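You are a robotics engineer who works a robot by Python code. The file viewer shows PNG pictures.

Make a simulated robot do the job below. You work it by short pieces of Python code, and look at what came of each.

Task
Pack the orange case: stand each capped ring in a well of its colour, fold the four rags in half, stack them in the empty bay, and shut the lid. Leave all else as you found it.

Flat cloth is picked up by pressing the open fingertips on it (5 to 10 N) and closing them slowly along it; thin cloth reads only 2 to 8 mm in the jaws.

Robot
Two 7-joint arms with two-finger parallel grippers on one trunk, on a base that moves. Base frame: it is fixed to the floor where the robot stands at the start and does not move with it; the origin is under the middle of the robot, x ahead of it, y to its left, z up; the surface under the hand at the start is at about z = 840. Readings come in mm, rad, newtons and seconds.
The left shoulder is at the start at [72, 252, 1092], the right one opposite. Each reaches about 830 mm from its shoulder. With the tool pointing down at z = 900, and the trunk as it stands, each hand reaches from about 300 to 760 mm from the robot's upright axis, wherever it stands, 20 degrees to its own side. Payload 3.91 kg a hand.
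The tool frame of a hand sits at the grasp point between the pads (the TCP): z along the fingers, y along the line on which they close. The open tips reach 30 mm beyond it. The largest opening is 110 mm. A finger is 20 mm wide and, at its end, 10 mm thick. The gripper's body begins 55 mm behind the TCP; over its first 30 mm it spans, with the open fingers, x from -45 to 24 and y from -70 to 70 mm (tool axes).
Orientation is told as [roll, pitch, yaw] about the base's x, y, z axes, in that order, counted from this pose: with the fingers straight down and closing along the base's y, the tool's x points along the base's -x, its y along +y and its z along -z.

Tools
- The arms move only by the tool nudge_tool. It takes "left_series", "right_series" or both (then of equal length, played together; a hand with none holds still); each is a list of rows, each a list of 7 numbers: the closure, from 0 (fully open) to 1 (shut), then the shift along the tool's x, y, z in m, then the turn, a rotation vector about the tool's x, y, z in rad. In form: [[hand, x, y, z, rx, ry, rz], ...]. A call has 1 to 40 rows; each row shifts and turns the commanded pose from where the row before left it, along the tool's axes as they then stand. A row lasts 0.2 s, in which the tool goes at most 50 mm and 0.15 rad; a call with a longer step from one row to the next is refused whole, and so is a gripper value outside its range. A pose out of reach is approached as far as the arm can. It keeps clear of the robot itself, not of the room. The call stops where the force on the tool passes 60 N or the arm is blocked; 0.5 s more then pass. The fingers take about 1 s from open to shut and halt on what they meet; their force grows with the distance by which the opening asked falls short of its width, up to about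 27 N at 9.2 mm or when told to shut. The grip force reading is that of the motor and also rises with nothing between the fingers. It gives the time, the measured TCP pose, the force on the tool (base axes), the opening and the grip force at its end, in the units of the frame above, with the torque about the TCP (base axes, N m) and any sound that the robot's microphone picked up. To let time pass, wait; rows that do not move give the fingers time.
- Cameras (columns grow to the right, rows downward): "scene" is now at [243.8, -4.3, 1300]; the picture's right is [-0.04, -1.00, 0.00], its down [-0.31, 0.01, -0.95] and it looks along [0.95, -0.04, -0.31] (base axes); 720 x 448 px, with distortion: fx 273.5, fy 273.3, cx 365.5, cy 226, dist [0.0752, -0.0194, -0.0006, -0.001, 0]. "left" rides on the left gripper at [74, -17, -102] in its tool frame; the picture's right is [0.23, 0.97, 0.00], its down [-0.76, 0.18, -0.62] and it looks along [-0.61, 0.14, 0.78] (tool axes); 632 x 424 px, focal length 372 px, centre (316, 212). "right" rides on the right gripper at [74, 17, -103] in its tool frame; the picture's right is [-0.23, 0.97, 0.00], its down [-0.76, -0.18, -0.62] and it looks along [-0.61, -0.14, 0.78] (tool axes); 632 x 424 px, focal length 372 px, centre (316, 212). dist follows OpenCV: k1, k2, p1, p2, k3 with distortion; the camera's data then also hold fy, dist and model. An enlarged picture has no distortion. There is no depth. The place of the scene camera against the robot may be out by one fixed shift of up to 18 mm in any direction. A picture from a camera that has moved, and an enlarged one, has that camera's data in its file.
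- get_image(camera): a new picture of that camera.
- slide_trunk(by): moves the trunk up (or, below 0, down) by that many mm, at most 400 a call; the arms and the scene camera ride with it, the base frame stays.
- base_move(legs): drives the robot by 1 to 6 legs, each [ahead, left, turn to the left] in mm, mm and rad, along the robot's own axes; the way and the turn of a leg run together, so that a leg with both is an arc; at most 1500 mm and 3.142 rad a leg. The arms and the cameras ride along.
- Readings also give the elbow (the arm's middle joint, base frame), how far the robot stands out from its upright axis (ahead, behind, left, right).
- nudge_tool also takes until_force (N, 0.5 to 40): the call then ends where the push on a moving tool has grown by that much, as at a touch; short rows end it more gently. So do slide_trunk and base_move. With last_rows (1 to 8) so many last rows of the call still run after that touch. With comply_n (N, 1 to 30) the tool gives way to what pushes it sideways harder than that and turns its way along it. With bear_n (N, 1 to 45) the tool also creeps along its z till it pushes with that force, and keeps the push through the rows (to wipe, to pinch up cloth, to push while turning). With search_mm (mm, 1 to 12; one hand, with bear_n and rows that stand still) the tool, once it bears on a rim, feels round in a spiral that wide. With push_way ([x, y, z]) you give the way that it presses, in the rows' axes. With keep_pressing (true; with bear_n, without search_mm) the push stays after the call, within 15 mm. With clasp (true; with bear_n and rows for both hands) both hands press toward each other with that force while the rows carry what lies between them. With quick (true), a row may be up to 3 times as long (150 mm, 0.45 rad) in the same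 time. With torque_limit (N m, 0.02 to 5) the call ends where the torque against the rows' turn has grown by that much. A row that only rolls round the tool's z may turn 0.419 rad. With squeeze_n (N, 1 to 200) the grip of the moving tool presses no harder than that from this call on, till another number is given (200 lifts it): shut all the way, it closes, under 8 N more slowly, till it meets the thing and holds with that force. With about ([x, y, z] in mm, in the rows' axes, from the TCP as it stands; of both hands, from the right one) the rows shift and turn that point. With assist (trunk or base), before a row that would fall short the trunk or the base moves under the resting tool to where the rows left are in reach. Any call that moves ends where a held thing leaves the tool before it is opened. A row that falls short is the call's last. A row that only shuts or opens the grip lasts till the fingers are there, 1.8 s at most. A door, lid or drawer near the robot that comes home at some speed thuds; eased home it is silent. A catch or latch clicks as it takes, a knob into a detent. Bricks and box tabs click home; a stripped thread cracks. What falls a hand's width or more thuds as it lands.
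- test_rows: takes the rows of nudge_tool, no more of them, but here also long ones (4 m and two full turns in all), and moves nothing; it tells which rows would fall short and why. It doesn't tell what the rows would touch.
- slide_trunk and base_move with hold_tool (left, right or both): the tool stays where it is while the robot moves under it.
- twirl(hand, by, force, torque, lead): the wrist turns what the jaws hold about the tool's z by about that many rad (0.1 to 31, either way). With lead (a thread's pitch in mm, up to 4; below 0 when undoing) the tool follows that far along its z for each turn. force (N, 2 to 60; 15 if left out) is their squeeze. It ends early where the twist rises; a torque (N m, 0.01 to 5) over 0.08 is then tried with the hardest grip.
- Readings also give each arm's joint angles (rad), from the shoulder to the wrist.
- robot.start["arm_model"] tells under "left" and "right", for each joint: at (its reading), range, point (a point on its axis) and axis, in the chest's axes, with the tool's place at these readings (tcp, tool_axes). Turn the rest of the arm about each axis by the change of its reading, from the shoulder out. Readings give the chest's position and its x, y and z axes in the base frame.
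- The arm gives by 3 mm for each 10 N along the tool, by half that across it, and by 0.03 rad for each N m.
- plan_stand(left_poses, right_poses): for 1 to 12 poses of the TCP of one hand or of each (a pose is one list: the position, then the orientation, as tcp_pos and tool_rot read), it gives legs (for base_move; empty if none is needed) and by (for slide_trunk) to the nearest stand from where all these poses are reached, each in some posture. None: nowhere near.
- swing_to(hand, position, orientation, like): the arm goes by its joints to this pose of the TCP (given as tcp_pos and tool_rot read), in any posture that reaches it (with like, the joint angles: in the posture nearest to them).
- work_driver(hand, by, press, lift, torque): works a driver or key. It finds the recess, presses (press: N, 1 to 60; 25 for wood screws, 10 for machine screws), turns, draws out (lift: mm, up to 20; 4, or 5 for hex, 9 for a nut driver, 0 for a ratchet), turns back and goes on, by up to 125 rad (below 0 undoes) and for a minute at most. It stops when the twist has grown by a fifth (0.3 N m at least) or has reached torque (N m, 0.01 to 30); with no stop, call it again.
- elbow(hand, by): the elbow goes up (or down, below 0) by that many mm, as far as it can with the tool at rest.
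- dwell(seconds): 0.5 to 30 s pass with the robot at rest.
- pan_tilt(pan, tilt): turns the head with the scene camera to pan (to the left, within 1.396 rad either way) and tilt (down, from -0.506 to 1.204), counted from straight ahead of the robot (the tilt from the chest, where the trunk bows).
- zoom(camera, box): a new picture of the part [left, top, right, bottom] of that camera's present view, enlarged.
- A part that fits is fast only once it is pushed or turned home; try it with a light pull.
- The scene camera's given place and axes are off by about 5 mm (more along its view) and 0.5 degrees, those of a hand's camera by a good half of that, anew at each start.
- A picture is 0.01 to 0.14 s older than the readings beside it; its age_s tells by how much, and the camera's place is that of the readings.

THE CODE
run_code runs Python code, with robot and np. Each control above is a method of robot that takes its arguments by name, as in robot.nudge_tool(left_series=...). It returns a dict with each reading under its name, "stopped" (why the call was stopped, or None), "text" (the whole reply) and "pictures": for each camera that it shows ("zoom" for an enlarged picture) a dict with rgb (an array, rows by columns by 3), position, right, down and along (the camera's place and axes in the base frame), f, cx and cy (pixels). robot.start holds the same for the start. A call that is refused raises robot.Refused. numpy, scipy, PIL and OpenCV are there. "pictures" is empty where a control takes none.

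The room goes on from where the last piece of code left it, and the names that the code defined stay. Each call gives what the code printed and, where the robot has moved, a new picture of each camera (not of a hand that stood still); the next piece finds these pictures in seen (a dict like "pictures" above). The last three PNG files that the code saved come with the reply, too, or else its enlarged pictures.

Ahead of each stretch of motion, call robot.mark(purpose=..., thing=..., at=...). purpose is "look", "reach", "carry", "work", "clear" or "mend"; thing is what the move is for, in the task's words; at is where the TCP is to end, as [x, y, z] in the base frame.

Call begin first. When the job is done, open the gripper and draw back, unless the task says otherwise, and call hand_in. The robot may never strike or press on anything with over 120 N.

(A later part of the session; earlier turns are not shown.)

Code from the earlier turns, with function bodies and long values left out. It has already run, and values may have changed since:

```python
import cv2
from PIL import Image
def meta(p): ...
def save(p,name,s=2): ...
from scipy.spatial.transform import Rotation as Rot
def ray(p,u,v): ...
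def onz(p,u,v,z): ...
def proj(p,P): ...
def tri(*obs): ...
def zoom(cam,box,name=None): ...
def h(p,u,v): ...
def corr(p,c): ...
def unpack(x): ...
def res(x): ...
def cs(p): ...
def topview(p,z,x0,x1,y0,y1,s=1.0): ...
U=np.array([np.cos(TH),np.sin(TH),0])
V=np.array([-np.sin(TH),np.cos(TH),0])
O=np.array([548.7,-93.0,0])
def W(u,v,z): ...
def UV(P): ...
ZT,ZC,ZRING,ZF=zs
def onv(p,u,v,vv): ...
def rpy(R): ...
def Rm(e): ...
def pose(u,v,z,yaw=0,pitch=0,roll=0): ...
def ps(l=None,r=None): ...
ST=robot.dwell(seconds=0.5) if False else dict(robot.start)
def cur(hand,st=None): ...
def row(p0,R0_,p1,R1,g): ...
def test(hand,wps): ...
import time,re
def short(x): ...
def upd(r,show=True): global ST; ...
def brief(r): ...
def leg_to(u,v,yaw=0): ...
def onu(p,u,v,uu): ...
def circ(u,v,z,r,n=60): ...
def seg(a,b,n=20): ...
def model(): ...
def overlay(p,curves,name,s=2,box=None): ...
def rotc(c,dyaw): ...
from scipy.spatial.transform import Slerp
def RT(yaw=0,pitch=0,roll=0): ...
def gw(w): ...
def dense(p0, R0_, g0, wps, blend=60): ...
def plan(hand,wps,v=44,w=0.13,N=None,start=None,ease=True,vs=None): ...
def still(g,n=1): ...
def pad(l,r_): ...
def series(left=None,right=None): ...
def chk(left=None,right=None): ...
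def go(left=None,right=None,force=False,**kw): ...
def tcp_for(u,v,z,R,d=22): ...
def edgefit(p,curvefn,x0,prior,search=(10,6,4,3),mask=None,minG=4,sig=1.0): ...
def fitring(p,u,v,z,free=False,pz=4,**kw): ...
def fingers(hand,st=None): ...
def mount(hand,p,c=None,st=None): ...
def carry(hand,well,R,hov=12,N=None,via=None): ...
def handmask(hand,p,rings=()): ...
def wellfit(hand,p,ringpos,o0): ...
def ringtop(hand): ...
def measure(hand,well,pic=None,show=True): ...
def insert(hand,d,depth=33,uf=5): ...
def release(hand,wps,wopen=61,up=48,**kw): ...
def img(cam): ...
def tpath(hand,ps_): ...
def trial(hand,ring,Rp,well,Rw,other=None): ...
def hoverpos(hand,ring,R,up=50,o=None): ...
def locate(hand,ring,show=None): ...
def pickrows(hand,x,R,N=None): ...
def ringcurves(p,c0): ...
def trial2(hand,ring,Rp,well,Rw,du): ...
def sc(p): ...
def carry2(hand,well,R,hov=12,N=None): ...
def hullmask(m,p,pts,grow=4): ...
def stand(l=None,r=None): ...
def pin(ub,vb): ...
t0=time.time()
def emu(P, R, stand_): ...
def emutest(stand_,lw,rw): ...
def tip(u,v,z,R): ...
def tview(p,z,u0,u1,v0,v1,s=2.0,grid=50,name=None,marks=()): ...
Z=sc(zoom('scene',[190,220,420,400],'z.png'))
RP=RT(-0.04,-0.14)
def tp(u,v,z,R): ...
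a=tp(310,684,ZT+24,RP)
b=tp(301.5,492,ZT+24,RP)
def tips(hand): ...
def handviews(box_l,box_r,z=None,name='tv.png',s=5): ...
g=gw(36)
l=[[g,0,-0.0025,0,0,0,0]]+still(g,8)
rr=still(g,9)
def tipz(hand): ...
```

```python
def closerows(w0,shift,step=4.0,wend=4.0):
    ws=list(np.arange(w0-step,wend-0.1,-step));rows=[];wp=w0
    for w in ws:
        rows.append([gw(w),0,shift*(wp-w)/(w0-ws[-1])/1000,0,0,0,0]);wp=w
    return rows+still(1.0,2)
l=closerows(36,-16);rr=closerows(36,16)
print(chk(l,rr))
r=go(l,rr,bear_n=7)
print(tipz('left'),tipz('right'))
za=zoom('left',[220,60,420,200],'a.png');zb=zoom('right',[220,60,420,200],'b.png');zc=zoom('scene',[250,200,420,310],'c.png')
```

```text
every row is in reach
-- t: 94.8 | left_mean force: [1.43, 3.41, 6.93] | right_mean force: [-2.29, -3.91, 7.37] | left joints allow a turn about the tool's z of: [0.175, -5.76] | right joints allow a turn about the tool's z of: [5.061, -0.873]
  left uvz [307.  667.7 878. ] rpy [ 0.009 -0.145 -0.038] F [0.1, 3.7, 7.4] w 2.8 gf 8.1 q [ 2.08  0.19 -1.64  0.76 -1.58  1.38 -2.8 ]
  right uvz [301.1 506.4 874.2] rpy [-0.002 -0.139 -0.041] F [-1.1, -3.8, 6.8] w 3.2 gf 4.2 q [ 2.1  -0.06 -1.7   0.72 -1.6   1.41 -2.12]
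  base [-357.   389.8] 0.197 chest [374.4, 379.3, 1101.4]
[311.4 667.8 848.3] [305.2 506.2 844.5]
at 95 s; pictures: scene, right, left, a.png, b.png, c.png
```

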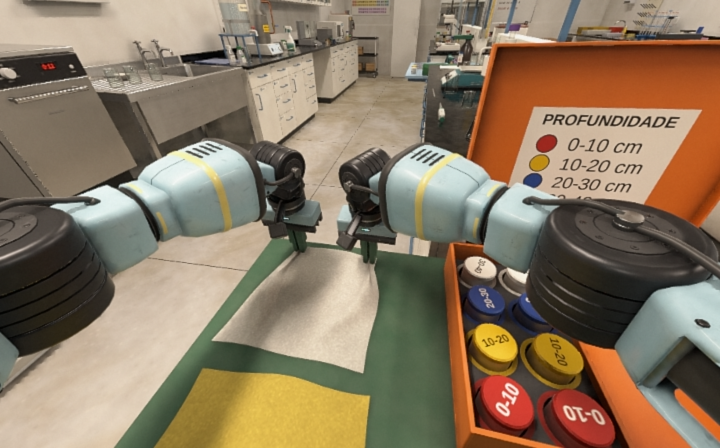

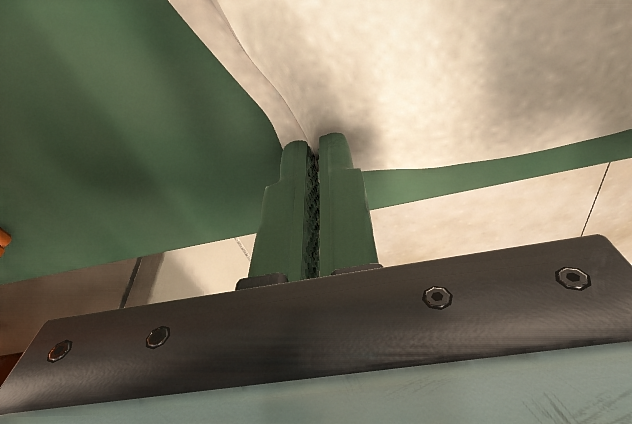

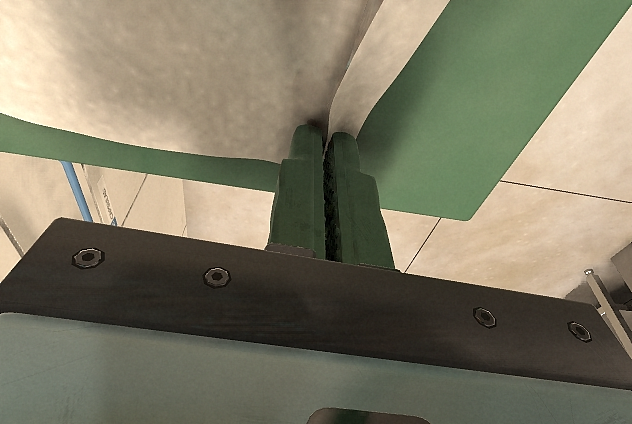

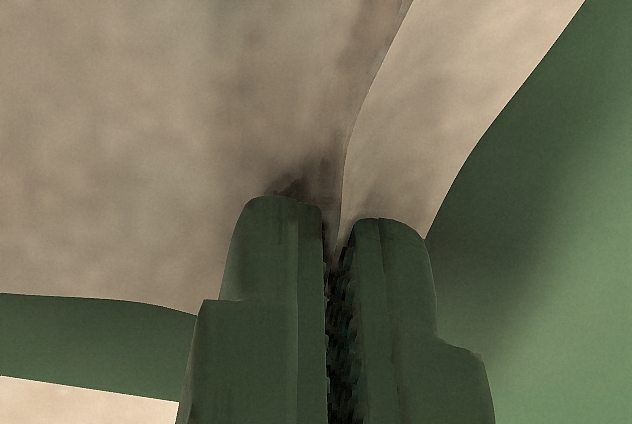

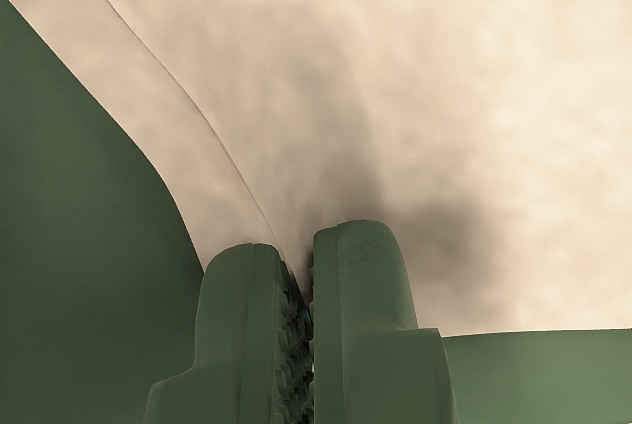

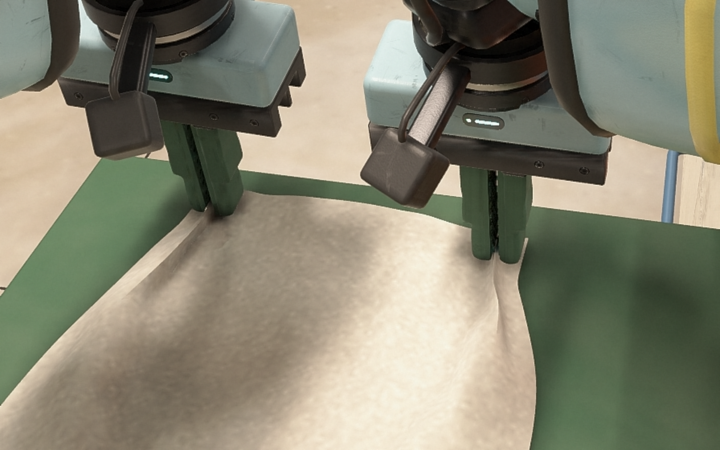

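```python
def arc(hand,p_from,p_to,R_from,R_to,ts,H=88):
    sl=Slerp([0,1],Rot.from_matrix([R_from,R_to]));out=[]
    for t in ts:
        s=(1-np.cos(np.pi*t))/2;R=sl(s).as_matrix();q=np.array(p_from)*(1-s)+np.array(p_to)*s+[0,0,H*np.sin(np.pi*t)]
        out.append((tp(*q,R),R,None,15))
    return out
FL0=tipz('left');FR0=tipz('right');RQ=RT(-0.04,-0.55)
FL1=np.array([90,678,857.]);FR1=np.array([83,516.5,854.])
ts=np.linspace(0,1,13)
l=plan('left',arc('left',FL0,FL1,RP,RQ,ts[1:7]),v=24,N=8);rr=plan('right',arc('right',FR0,FR1,RP,RQ,ts[1:7]),v=24,N=8)
robot.mark(purpose="work",thing="white rag: fold in half",at=list(tp(*FL1,RQ)))
r=go(l,rr)
Z=sc(zoom('scene',[190,200,420,400],'z.png'))
```

```text
-- t: 97.0 | left joints allow a turn about the tool's z of: [0.698, -5.411] | right joints allow a turn about the tool's z of: [4.538, -1.396]
  left uvz [192.  672.6 965.2] rpy [-0.009 -0.342 -0.041] F [0.4, 0.1, -0.2] w 2.5 gf 7.8 q [ 2.24  0.66 -1.6   1.7  -1.7   1.37 -2.33]
  right uvz [183.3 513.4 962.1] rpy [ 0.002 -0.347 -0.039] F [-0.1, 0.1, -0.1] w 3.0 gf 3.6 q [ 2.32  0.13 -1.7   1.52 -1.7   1.5  -1.51]
  base [-357.   389.8] 0.197 chest [375.2, 379.3, 1101.7]
at 97 s; pictures: scene, right, left, z.png
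```

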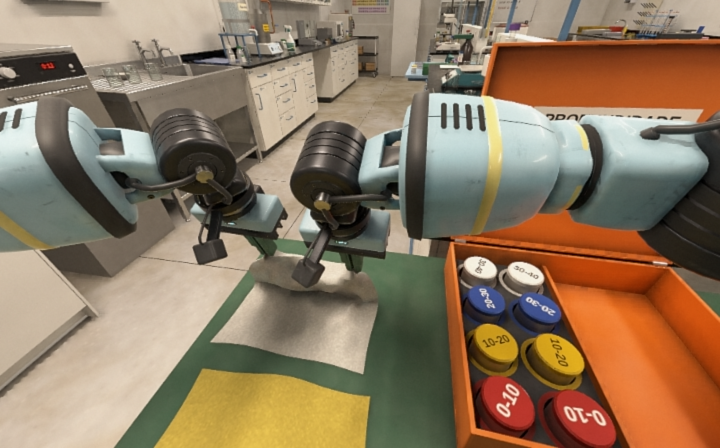

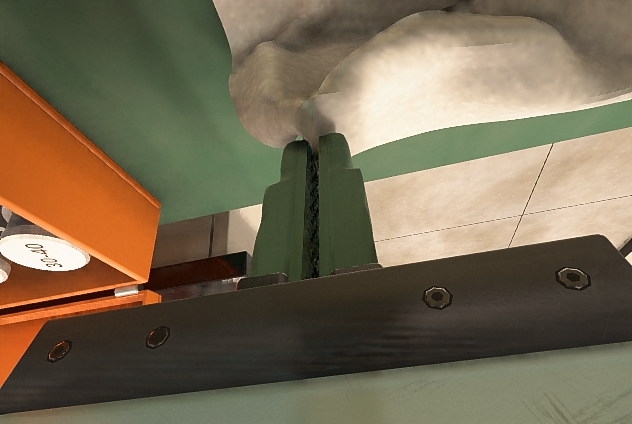

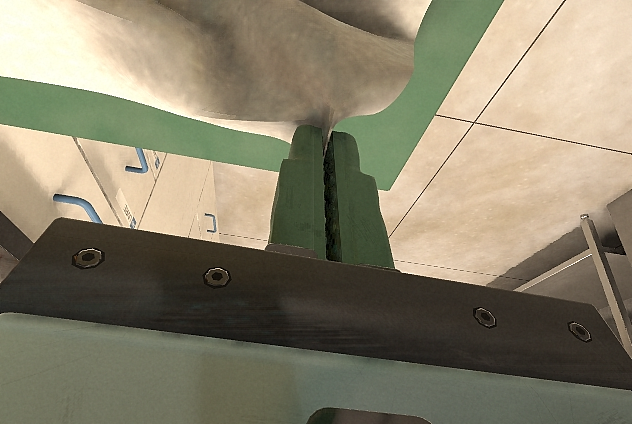

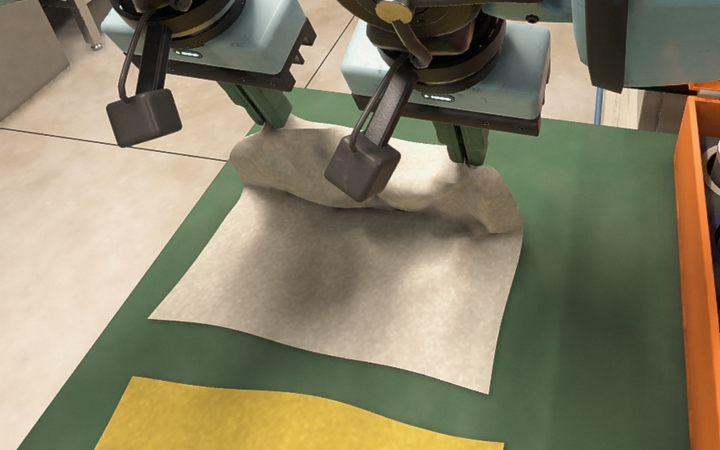

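```python
print(UV(onz(Z,148,318,ZT+2)),UV(onz(Z,489,394,ZT+2)))
RQ=RT(-0.04,-0.62)
FL1=np.array([88,679,862.]);FR1=np.array([81,517.5,859.])
l=plan('left',arc('left',FL0,FL1,RP,RQ,ts[7:],H=80),v=22,N=8);rr=plan('right',arc('right',FR0,FR1,RP,RQ,ts[7:],H=80),v=22,N=8)
r=go(l,rr)
Z=sc(zoom('scene',[170,260,420,420],'z.png'))
```

```text
[ 75.5 725.4 842.8] [ 67.9 476.7 842.8]
-- t: 99.4 | left joints allow a turn about the tool's z of: [1.571, -5.934] | right joints allow a turn about the tool's z of: [4.189, -2.094]
  left uvz [ 69.3 679.3 886.1] rpy [-0.002 -0.621 -0.036] F [0.4, -0.1, 0.3] w 2.5 gf 7.2 q [ 2.05  1.   -1.71  2.36 -2.31  1.23 -1.88]
  right uvz [ 64.3 517.8 883.3] rpy [-0.004 -0.618 -0.037] F [-0.4, 0.0, 0.2] w 3.0 gf 3.1 q [ 2.28 -0.03 -1.88  1.92 -2.01  1.59 -0.9 ]
  base [-357.   389.8] 0.197 chest [375.1, 379.6, 1102.9]
at 99 s; pictures: scene, right, left, z.png
```

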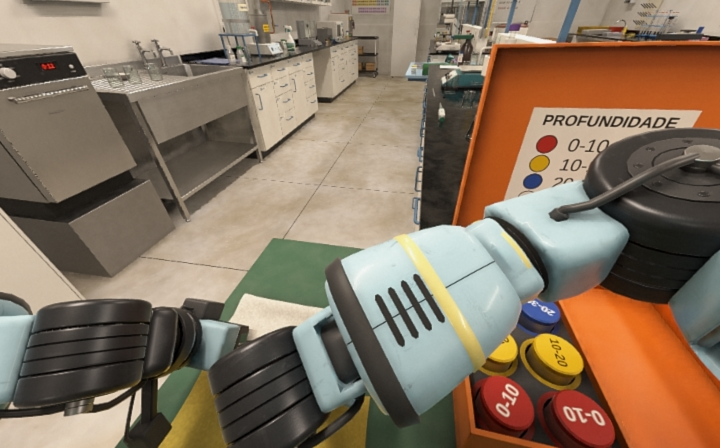

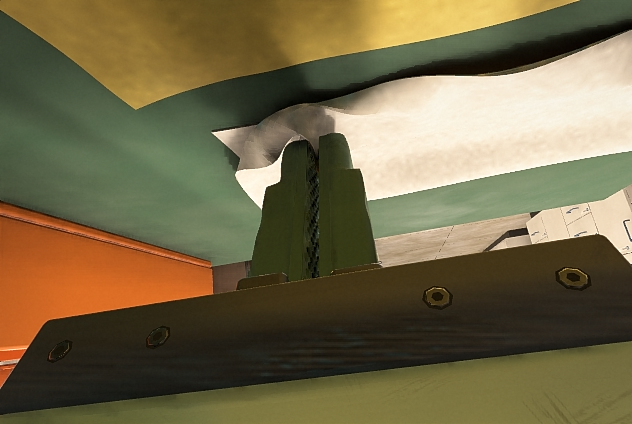

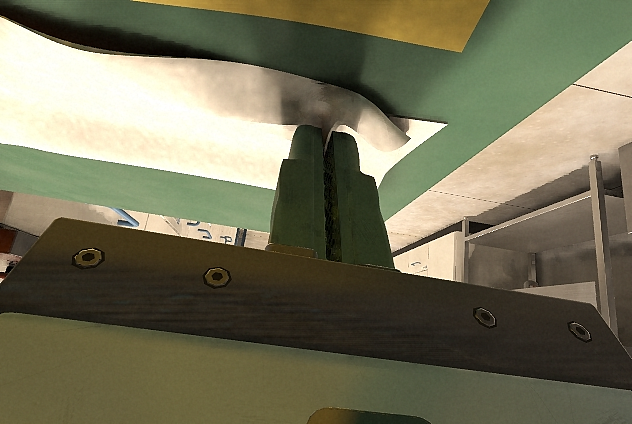

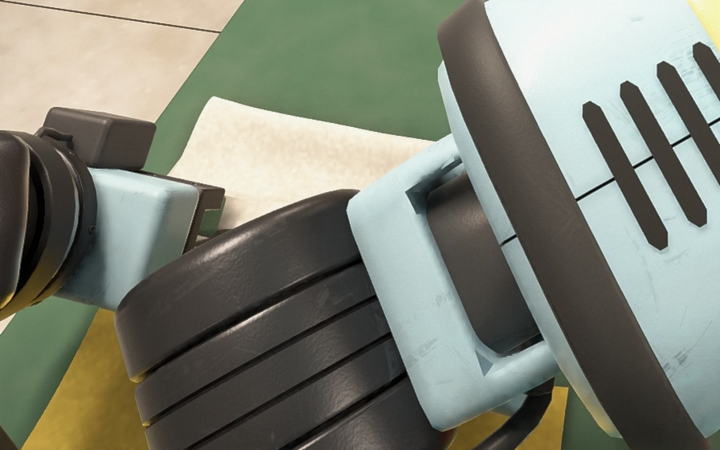

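```python
for px in((213,97),(330,123),(435,141)): print(UV(onz(Z,*px,ZT+8)))
za=mount('left',zoom('left',[150,20,480,240],'a.png'));zb=mount('right',zoom('right',[170,30,500,250],'b.png'))
print('NL',UV(onz(mount('left',seen['left']),448,124,ZT+6)),'NR',UV(onz(mount('right',seen['right']),211,131,ZT+3)))
print('fold from right cam',[UV(onz(mount('right',seen['right']),*px,ZT+10)) for px in((380,197),(500,172),(620,152))])
```

```text
[169.  720.3 848.8]
[163.4 636.5 848.8]
[162.4 567.  848.8]
NL [ 74.2 726.5 846.8] NR [ 67.8 478.9 843.8]
fold from right cam [array([173.2, 538.3, 850.8]), array([169.1, 608.8, 850.8]), array([174.6, 674.4, 850.8])]
at 99 s; pictures: a.png, b.png
```

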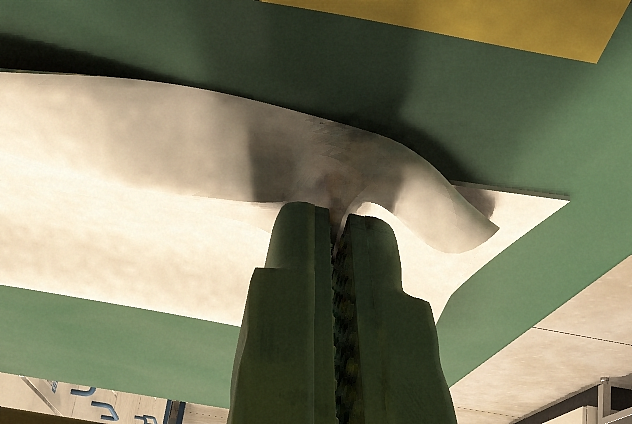

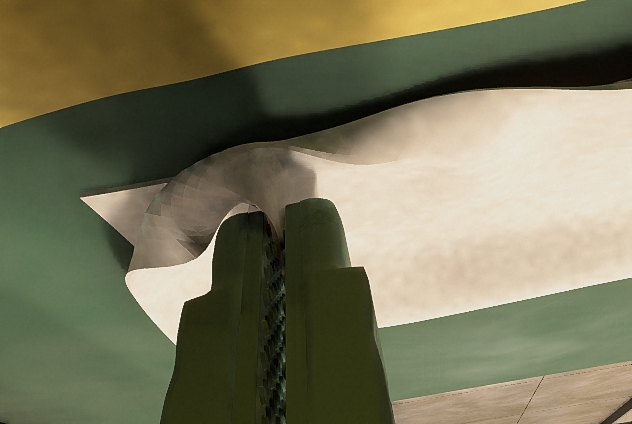

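```python
pl_,pr_=mount('left',seen['left']),mount('right',seen['right'])
print('cam',UV(pl_['position']),UV(pr_['position']),UV(Z['position']))
print('fold from left cam',[UV(onz(pl_,*px,ZT+12)) for px in((10,146),(130,167),(260,187))])
zl=zoom('left',[0,0,330,220],'a.png');zr=zoom('right',[330,0,632,220],'b.png');zs_=zoom('scene',[195,280,305,360],'c.png')
```

```text
cam [-50.5 665.2 929.1] [-53.3 539.8 921.7] [-128.   438.1 1258.7]
fold from left cam [array([182.8, 499.7, 852.8]), array([181.8, 570.8, 852.8]), array([175.2, 652.6, 852.8])]
at 99 s; pictures: a.png, b.png, c.png
```

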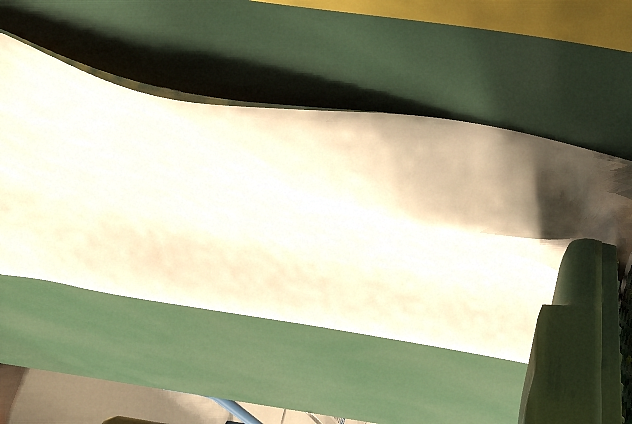

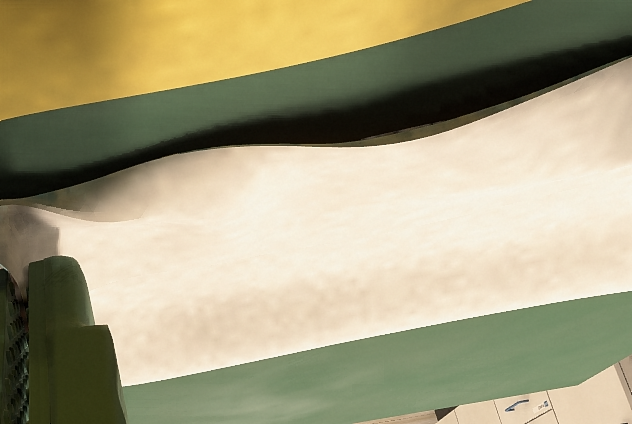

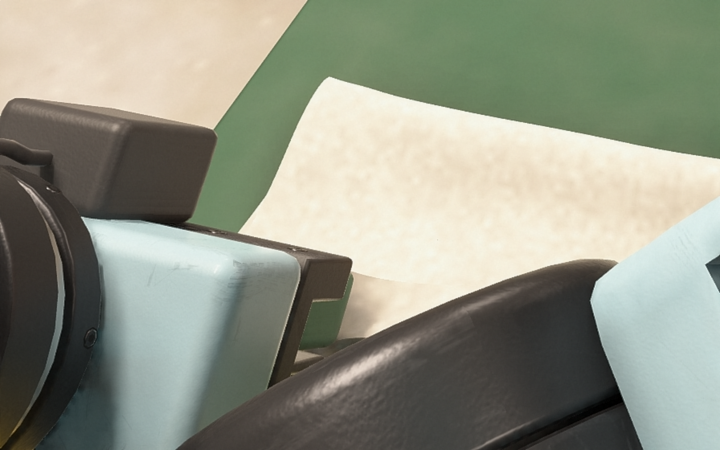

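```python
print('hem edge',UV(onz(sc(zs_),400,279,ZT+14)))
class Strip:
    def __init__(s,c=18.,N=25,L=250.,mu=0.6):
        s.N=N;s.ds=L/N;s.x=np.stack([np.linspace(0,L,N+1),np.zeros(N+1)],1);s.v=np.zeros_like(s.x);s.g=9810.;s.kb=c**3*s.g/s.ds**4;s.mu=mu;s.cl=None;s.dt=2.5e-4
        i,j=np.meshgrid(np.arange(N+1),np.arange(N),indexing='ij');s.ok=(j<i-2)|(j>i+1)
    def step(s):
        x=s.x;dt=s.dt;a=np.zeros_like(x);a[:,1]-=s.g
        k=x[:-2]-2*x[1:-1]+x[2:];a[:-2]-=s.kb*k;a[1:-1]+=2*s.kb*k;a[2:]-=s.kb*k
        e=x[1:]-x[:-1];l=np.linalg.norm(e,axis=1,keepdims=True);t=e/l
        f=(3e6*(l-s.ds)+300*np.sum((s.v[1:]-s.v[:-1])*t,1,keepdims=True))*t;a[:-1]+=f;a[1:]-=f
        d=x[:,None]-x[None,:-1];w=np.clip(np.sum(d*t[None],2)/l.T,0,1);q=d-w[...,None]*e[None];dist=np.linalg.norm(q,axis=2)+1e-9
        I,J=np.nonzero(s.ok&(dist<3))
        for i,j in zip(I,J):
            n=q[i,j]/dist[i,j];fn=2e5*(3-dist[i,j]);vr=s.v[i]-s.v[j]*(1-w[i,j])-s.v[j+1]*w[i,j];vt=vr-n*(vr@n)
            F=fn*n-vt*min(500,0.5*fn/(np.linalg.norm(vt)+1e-6));a[i]+=F;a[j]-=F*(1-w[i,j]);a[j+1]-=F*w[i,j]
        s.v+=dt*(a-12*s.v)
        zn=x[:,1]+dt*s.v[:,1];m=zn<0;dv=-zn[m]/dt;s.v[m,1]+=dv;s.v[m,0]-=np.clip(s.v[m,0],-s.mu*dv,s.mu*dv)
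        s.x=x+dt*s.v
        if s.cl is not None:
            for i,p in s.cl: s.v[i]=(p-x[i])/dt;s.x[i]=p
    def move(s,path,T):
        path=np.array(path,float);n=int(T/s.dt)
        for k in range(n):
            u,z,an=[np.interp((k+1)/n*(len(path)-1),range(len(path)),path[:,c]) for c in range(3)]
            d=np.array([np.cos(an),np.sin(an)]);s.cl=[(s.N-2,np.array([u,z])),(s.N-1,np.array([u,z])+s.ds*d)];s.step()
    def free(s,T):
        s.cl=None
        for k in range(int(T/s.dt)): s.step()
import copy,matplotlib;matplotlib.use('Agg');import matplotlib.pyplot as plt
t0=time.time();fig,ax=plt.subplots(3,1,figsize=(9,9));base={}
for a_,c in zip(ax,(13,17,22)):
    s=Strip(c);tt=np.linspace(0,1,25);ss=(1-np.cos(np.pi*tt))/2
    path=np.stack([230+(5-230)*ss,10*ss+85*np.sin(np.pi*tt),0.48*ss],1)
    s.move(path[:13],0.5);a_.plot(*s.x.T,'.-');s.move(path[12:],0.6);s.move(path[[-1,-1]],0.15);a_.plot(*s.x.T,'.-');base[c]=copy.deepcopy(s)
    s.free(0.5);a_.plot(*s.x.T,'.-');a_.set_aspect('equal');a_.grid();a_.set_title(str(c))
fig.savefig('sim.png');print(time.time()-t0)
```

```text
hem edge [100.5 657.1 854.8]
Traceback (most recent call last):
  File "code59", line 30, in <module>
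    import copy,matplotlib;matplotlib.use('Agg');import matplotlib.pyplot as plt
    ^^^^^^^^^^^^^^^^^^^^^^
ModuleNotFoundError: No module named 'matplotlib'
at 99 s; pictures: none, as the robot has not moved
```

```python
import copy
def draw(panels,name='sim.png',s=2.5):
    ims=[]
    for title,curves in panels:
        im=np.full((int(110*s),int(330*s),3),255,np.uint8)
        for x in range(-50,260,25): cv2.line(im,(int((x+70)*s),0),(int((x+70)*s),im.shape[0]),(220,220,220) if x not in(0,125) else (120,120,120),1)
        for cv_,col in zip(curves,[(0,0,255),(0,160,0),(255,0,0),(0,0,0),(200,0,200)]):
            cv2.polylines(im,[np.stack([(cv_[:,0]+70)*s,(100-cv_[:,1])*s],1).astype(np.int32)],False,col,2)
        cv2.putText(im,title,(5,15),0,0.55,(0,0,0),1);ims.append(im)
    if len(ims)>3:
        if len(ims)%2: ims.append(ims[-1]*0+255)
        ims=[np.hstack(ims[i:i+2]) for i in range(0,len(ims),2)]
    Image.fromarray(np.vstack(ims)).save(name)
t0=time.time();base={};pan=[]
for c in (13,17,22):
    s=Strip(c);tt=np.linspace(0,1,25);ss=(1-np.cos(np.pi*tt))/2
    path=np.stack([230+(5-230)*ss,10*ss+85*np.sin(np.pi*tt),0.48*ss],1)
    s.move(path[:13],0.5);cu=[s.x.copy()];s.move(path[12:],0.6);s.move(path[[-1,-1]],0.15);cu.append(s.x.copy());base[c]=copy.deepcopy(s)
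    s.free(0.5);cu.append(s.x.copy());pan.append((str(c),cu))
draw(pan);print(time.time()-t0)
```

```text
3.79626202583313
at 99 s; pictures: sim.png
```

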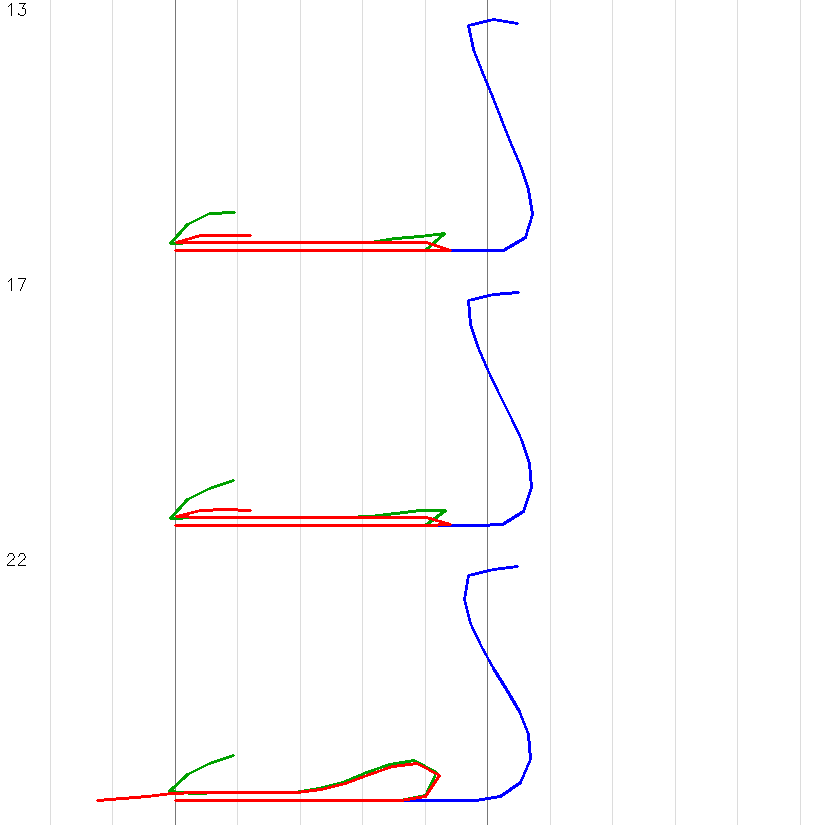

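```python
class Strip2(Strip):
    def step(s):
        x=s.x;e=x[1:]-x[:-1];an=np.arctan2(e[:,1],e[:,0]);th=(np.diff(an)+np.pi)%(2*np.pi)-np.pi
        ex=s.kb*s.ds*(th-np.sin(th))*s.mix;n=np.stack([-e[:,1],e[:,0]],1)/s.ds
        a=np.zeros_like(x);f1=ex[:,None]*n[:-1];f2=ex[:,None]*n[1:]
        a[:-2]-=f1;a[1:-1]+=f1+f2;a[2:]-=f2;s.v+=s.dt*a;Strip.step(s)
def run(c,mix,p2,rot=0.48):
    s=Strip2(c);s.mix=mix;tt=np.linspace(0,1,25);ss=(1-np.cos(np.pi*tt))/2
    path=np.stack([230+(5-230)*ss,10*ss+85*np.sin(np.pi*tt),rot*ss],1)
    s.move(path,1.1);cu=[s.x.copy()]
    if p2 is not None:
        s.move([path[-1]]+p2[:-1],0.6);cu.append(s.x.copy());s.move(p2[-2:],0.4);s.move([p2[-1]]*2,0.15);cu.append(s.x.copy())
    s.free(0.6);cu.append(s.x.copy());return cu
pan=[]
for c,mix in((22,0),(17,1),(26,1)):
    for p2 in(None,[(20,35,.48),(65,58,.48),(45,22,.55)]):
        pan.append((f'{c} {mix} {p2}',run(c,mix,p2)))
draw(pan,s=2.2)
```

```text
at 99 s; pictures: sim.png
```

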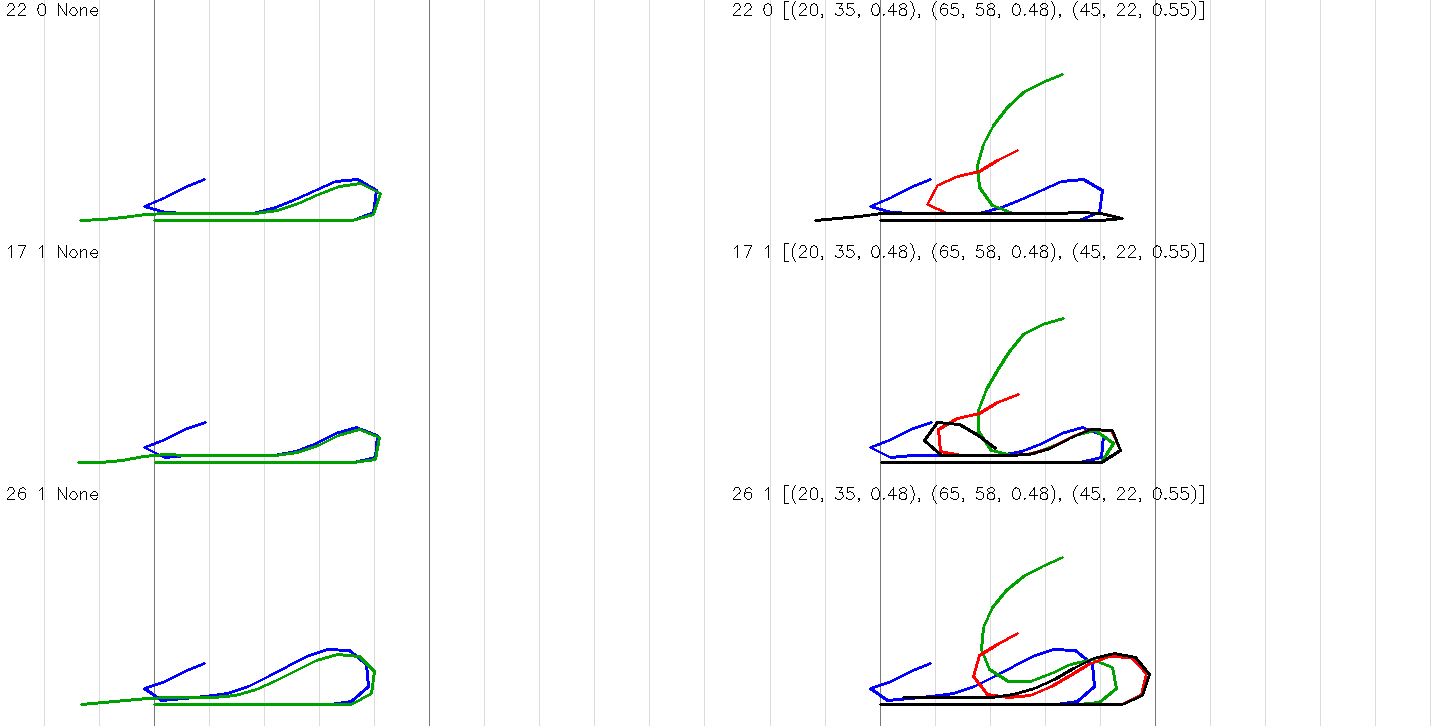

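```python
def start(c,mix,rot=0.48):
    s=Strip2(c);s.mix=mix;tt=np.linspace(0,1,25);ss=(1-np.cos(np.pi*tt))/2
    s.move(np.stack([230+(5-230)*ss,10*ss+85*np.sin(np.pi*tt),rot*ss],1),1.1);return s
MODS=[(22,0),(16,1),(19,1),(21,0.5)];S_={m:start(*m) for m in MODS}
def outcome(s):
    x=s.x;ap=x[:,0].max();curl=x[-1,0]-x[np.argmax(x[:,0]):,0].min()
    return '%4d/%3d/%2d'%(x[-1,0]-x[0,0],ap-x[0,0],curl)
t0=time.time();pan=[]
for P1 in((70,100),):
    mids={}
    for m in MODS:
        s=copy.deepcopy(S_[m]);s.move([(5,10,.48),(20,60,.48),(*P1,.48)],0.7);mids[m]=s
    for P2 in((45,25),(35,25),(50,45),(35,45),(50,60)):
        o=[]
        for m in MODS:
            s=copy.deepcopy(mids[m]);a=s.x.copy();s.move([(*P1,.48),(P2[0]+6,(P1[1]+P2[1])/2,.52),(*P2,.55)],0.6);b=s.x.copy();s.free(0.6);o.append(outcome(s))
            if m in MODS[::2] and P2[1]!=60: pan.append((f'{m} {P1} {P2}',[a,b,s.x.copy()]))
        print(P1,P2,o)
draw(pan,s=2.0);print(time.time()-t0)
```

```text
(70, 100) (45, 25) ['  44/ 99/42', '  15/109/10', '  -4/117/ 0', '  -4/117/ 0']
(70, 100) (35, 25) ['  43/ 99/41', ' -25/107/ 0', ' -15/110/ 0', ' -16/109/ 0']
(70, 100) (50, 45) ['  44/ 99/41', ' -11/115/ 0', '  -6/116/ 0', '  -5/117/ 0']
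(70, 100) (35, 45) [' -49/ 99/ 0', ' -28/106/ 0', ' -24/107/ 0', ' -24/107/ 0']
(70, 100) (50, 60) ['  43/ 99/41', '  44/113/25', '  -5/116/ 0', '  -2/118/ 0']
17.840327978134155
at 99 s; pictures: sim.png
```

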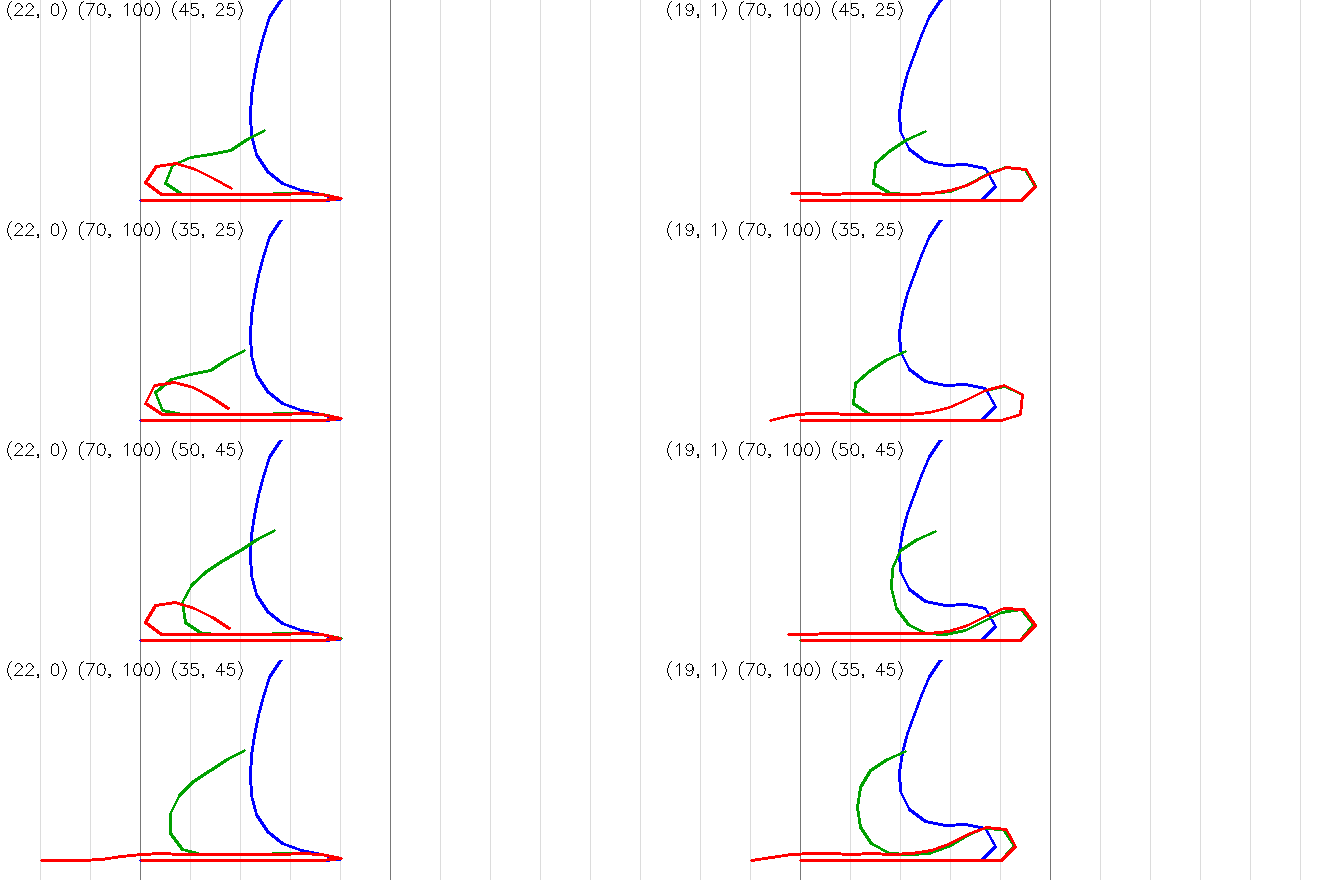

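```python
t0=time.time();pan=[]
P1=(105,116);mids={};fresh={}
for m in MODS:
    s=copy.deepcopy(S_[m]);s.move([(5,10,.48),(25,65,.48),(65,105,.45),(*P1,.4)],0.9);s.move([(*P1,.4)]*2,0.15);mids[m]=s
    s=Strip2(m[0]);s.mix=m[1];s.move([(230,0,0),(215,45,.1),(170,85,.2),(115,95,.3)],0.7);fresh[m]=s
for nm,src,Pa in(('redo',mids,(*P1,.4)),('fresh',fresh,(115,95,.3))):
  for Pm,P2 in(((70,70),(42,20)),((70,70),(35,15)),((75,50),(40,15)),((70,70),(45,35))):
    o=[]
    for m in MODS:
        s=copy.deepcopy(src[m]);a=s.x.copy();s.move([Pa,(*Pm,.5),(*P2,.55)],0.7);b=s.x.copy();s.free(0.6);o.append(outcome(s))
        if P2==(42,20): pan.append((f'{nm} {m} {P2}',[a,b,s.x.copy()]))
    print(nm,Pm,P2,o)
draw(pan,s=2.0);print(time.time()-t0)
```

```text
redo (70, 70) (42, 20) ['   9/127/ 0', '   5/122/ 0', '   4/120/ 0', '   4/120/ 0']
redo (70, 70) (35, 15) ['   2/119/ 0', '   3/121/ 0', '   2/119/ 0', '   1/119/ 0']
redo (75, 50) (40, 15) ['  10/129/ 0', '  12/127/ 0', '  13/126/ 0', '  12/126/ 0']
redo (70, 70) (45, 35) ['  -4/118/ 0', '  -1/119/ 0', '  -3/117/ 0', '  -2/118/ 0']
fresh (70, 70) (42, 20) ['  10/129/ 0', '   6/123/ 0', '   5/121/ 0', '   5/121/ 0']
fresh (70, 70) (35, 15) ['   6/123/ 0', '   4/122/ 0', '   3/120/ 0', '   2/119/ 0']
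fresh (75, 50) (40, 15) ['  10/129/ 0', '  13/127/ 0', '  13/126/ 0', '  14/127/ 0']
fresh (70, 70) (45, 35) ['  -1/118/ 0', '   1/119/ 0', '  -2/118/ 0', '  -1/118/ 0']
25.442962408065796
at 99 s; pictures: sim.png
```

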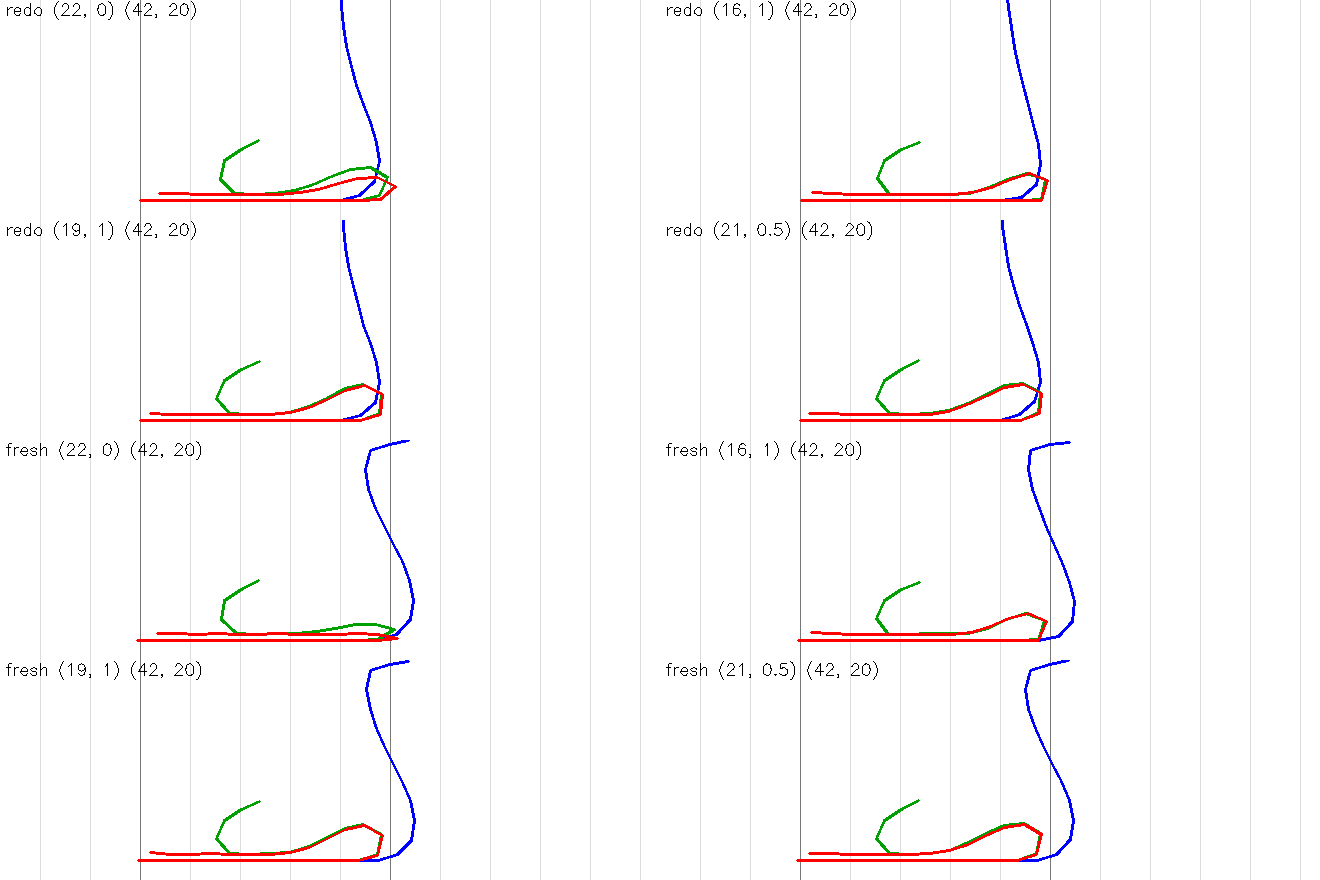

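```python
def foldwps(edge_u,v,zt,pts,yaw=-0.04,sgn=1):
    out=[]
    for x,hh,pit in pts:
        R=RT(yaw,pit);ex=W(edge_u+sgn*x,v+sgn*yaw*(x-10),zt+hh)   # where the cloth leaves the pads
        out.append((ex-R@np.array([10*sgn,0,30]),R,None,15))
    return out
pts=[(25,65,-0.62),(65,105,-0.58),(105,116,-0.55),(72,66,-0.62),(42,22,-0.68)]
l=plan('left',foldwps(76,679,845,pts),v=22,N=16);rr=plan('right',foldwps(69,517.5,841.5,pts),v=22,N=16)
robot.mark(purpose="mend",thing="white rag: lay the fold at the middle",at=list(foldwps(76,679,845,pts)[-1][0]))
r=go(l,rr)
Z=sc(zoom('scene',[170,250,420,410],'z.png'))
```

```text
-- t: 103.0 | left joints allow a turn about the tool's z of: [1.571, -5.934] | right joints allow a turn about the tool's z of: [4.363, -2.094]
  left uvz [107.7 677.6 896.5] rpy [-0.004 -0.677 -0.041] F [0.3, 0.0, 0.3] w 2.5 gf 7.5 q [ 2.07  0.95 -1.7   2.26 -2.32  1.18 -1.91]
  right uvz [100.  516.1 893.6] rpy [ 0.009 -0.683 -0.046] F [-0.1, 0.0, 0.3] w 3.0 gf 3.2 q [ 2.3   0.   -1.9   1.89 -2.06  1.57 -0.96]
  base [-357.   389.8] 0.197 chest [375.3, 379.1, 1101.9]
at 103 s; pictures: scene, right, left, z.png
```

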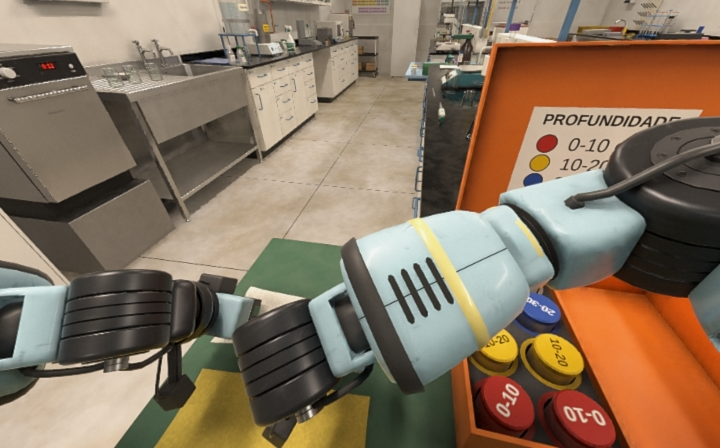

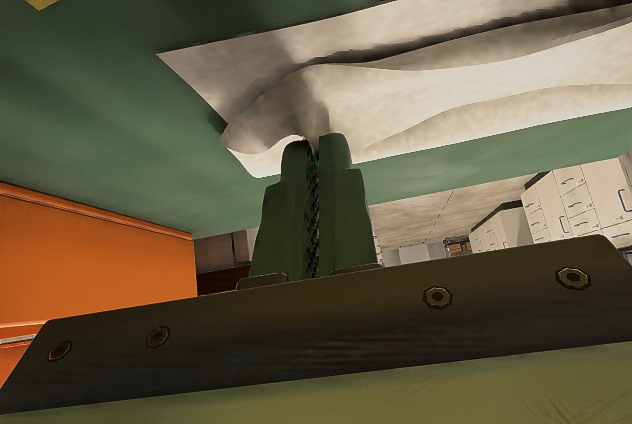

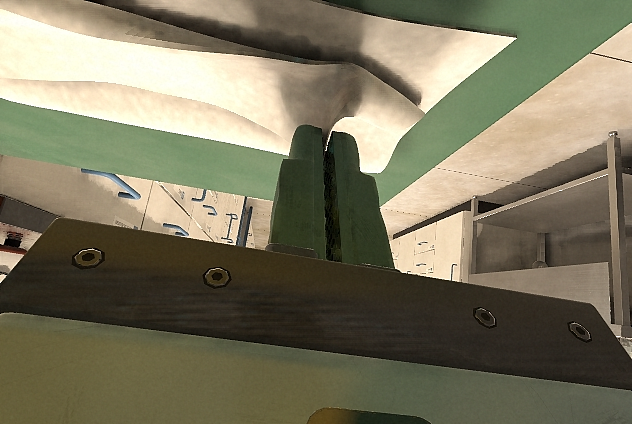

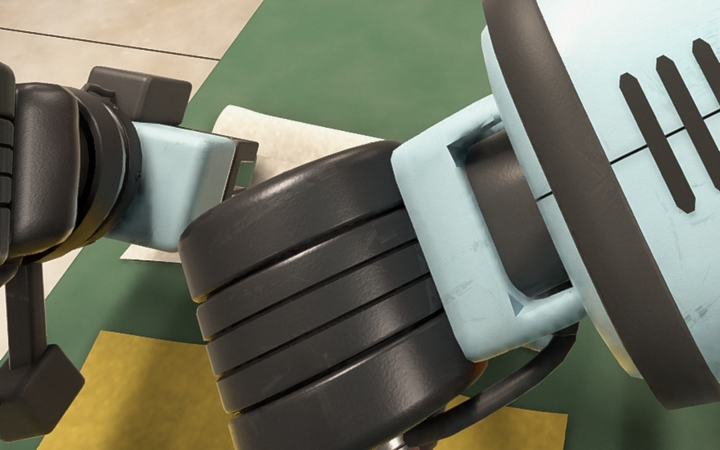

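```python
for px in((228,105),(310,122),(385,140)): print(UV(onz(Z,*px,ZT+12)))
print('NL',UV(onz(Z,120,258,ZT+2)))
pl_,pr_=mount('left',seen['left']),mount('right',seen['right'])
za=zoom('left',[150,0,530,200],'a.png');zb=zoom('right',[150,0,530,200],'b.png')
print('curl low',UV(onz(pl_,250,50,ZT+12)),UV(onz(pr_,420,50,ZT+8)))
```

```text
[182.6 715.9 852.8]
[179.2 656.2 852.8]
[174.3 603.1 852.8]
NL [ 75.1 725.4 842.8]
curl low [101.6 645.2 852.8] [ 96.7 559.5 848.8]
at 103 s; pictures: a.png, b.png
```

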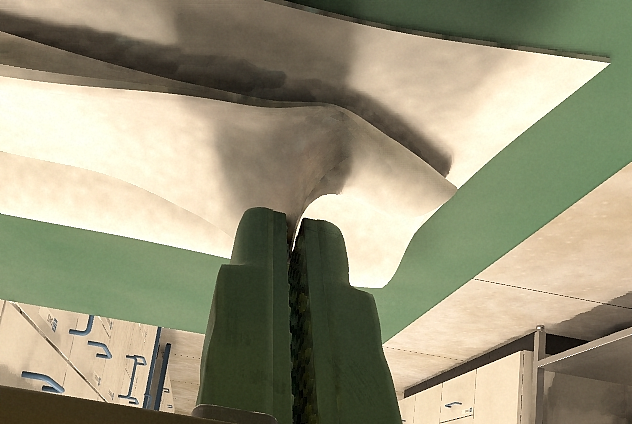

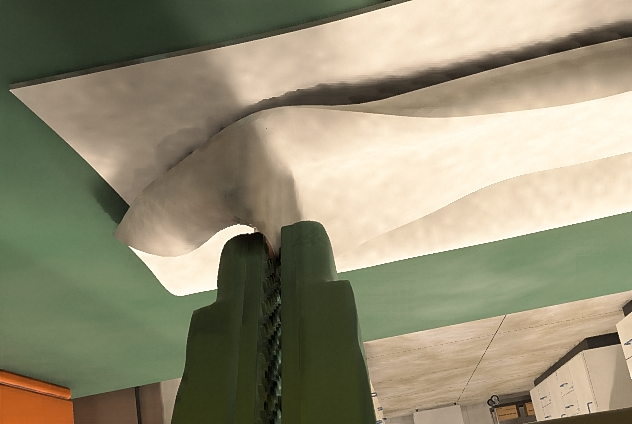

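```python
def letgo(hand,wps,w=22,N=None,v=35,dv=0):
    p0,R=cur(hand)
    return [[gw(w/2),0,dv/2000,0,0,0,0],[gw(w),0,dv/2000,0,0,0,0]]+still(gw(w),1)+plan(hand,wps,start=(p0+dv*R[:,1],R,gw(w)),N=N,v=v)
RH=RT(-0.04,-0.3)
pl_,pr_=cur('left')[0],cur('right')[0]
l=letgo('left',[(pl_-30*U+[0,0,32],None,None,20),(W(40,690,990),RH,gw(36))],N=7,dv=7)
rr=letgo('right',[(pr_-30*U+[0,0,32],None,None,20),(W(40,495,990),RH,gw(36))],N=7,dv=-7)
robot.mark(purpose="clear",thing="white rag",at=list(W(40,690,990)))
r=go(l,rr)
```

```text
-- t: 105.5 | left joints allow a turn about the tool's z of: [0.873, -5.061] | right joints allow a turn about the tool's z of: [4.014, -1.745]
  left uvz [ 40.1 689.6 990.2] rpy [-0.002 -0.3   -0.039] F [0.3, -0.1, 0.1] w 34.8 gf 0.0 q [ 2.35  0.98 -1.58  2.25 -1.59  1.49 -2.1 ]
  right uvz [ 40.  495.5 989.7] rpy [ 0.002 -0.298 -0.045] F [-0.2, 0.1, -0.1] w 34.8 gf 0.0 q [ 2.38  0.14 -1.57  1.94 -1.57  1.64 -1.11]
  base [-357.   389.8] 0.197 chest [375.5, 379.1, 1101.1]
at 105 s; pictures: scene, right, left
```

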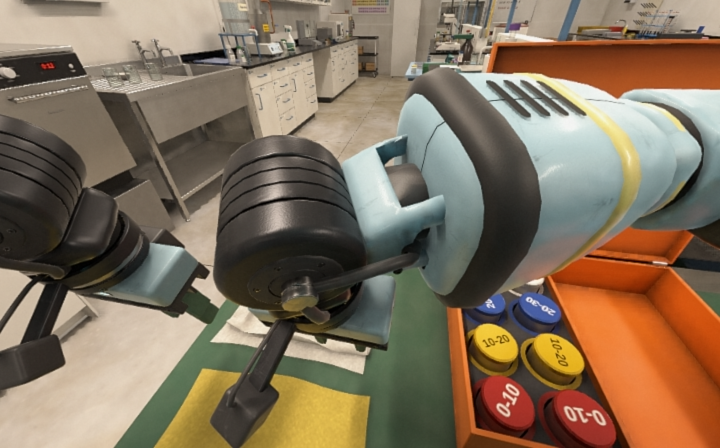

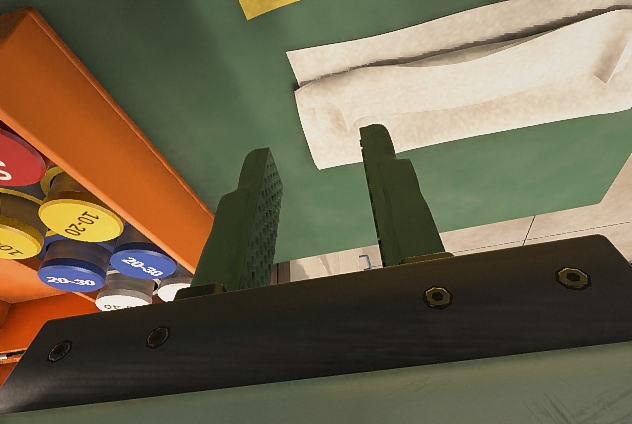

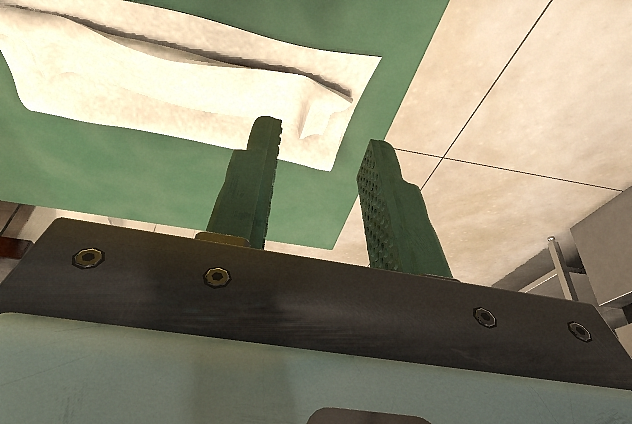

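```python
za=mount('left',zoom('left',[0,0,400,200],'a.png'));zb=mount('right',zoom('right',[270,0,632,200],'b.png'))
def enh(im,lo=150):
    return np.clip((im.astype(float)-lo)*255/(255-lo),0,255).astype(np.uint8)
a=tview(za,ZT+12,30,220,450,750,3,grid=0);b=tview(zb,ZT+10,30,220,450,750,3,grid=0)
Image.fromarray(np.vstack([enh(a,120),enh(b,100)])).save('tv.png')
```

```text
at 105 s; pictures: a.png, b.png, tv.png
```

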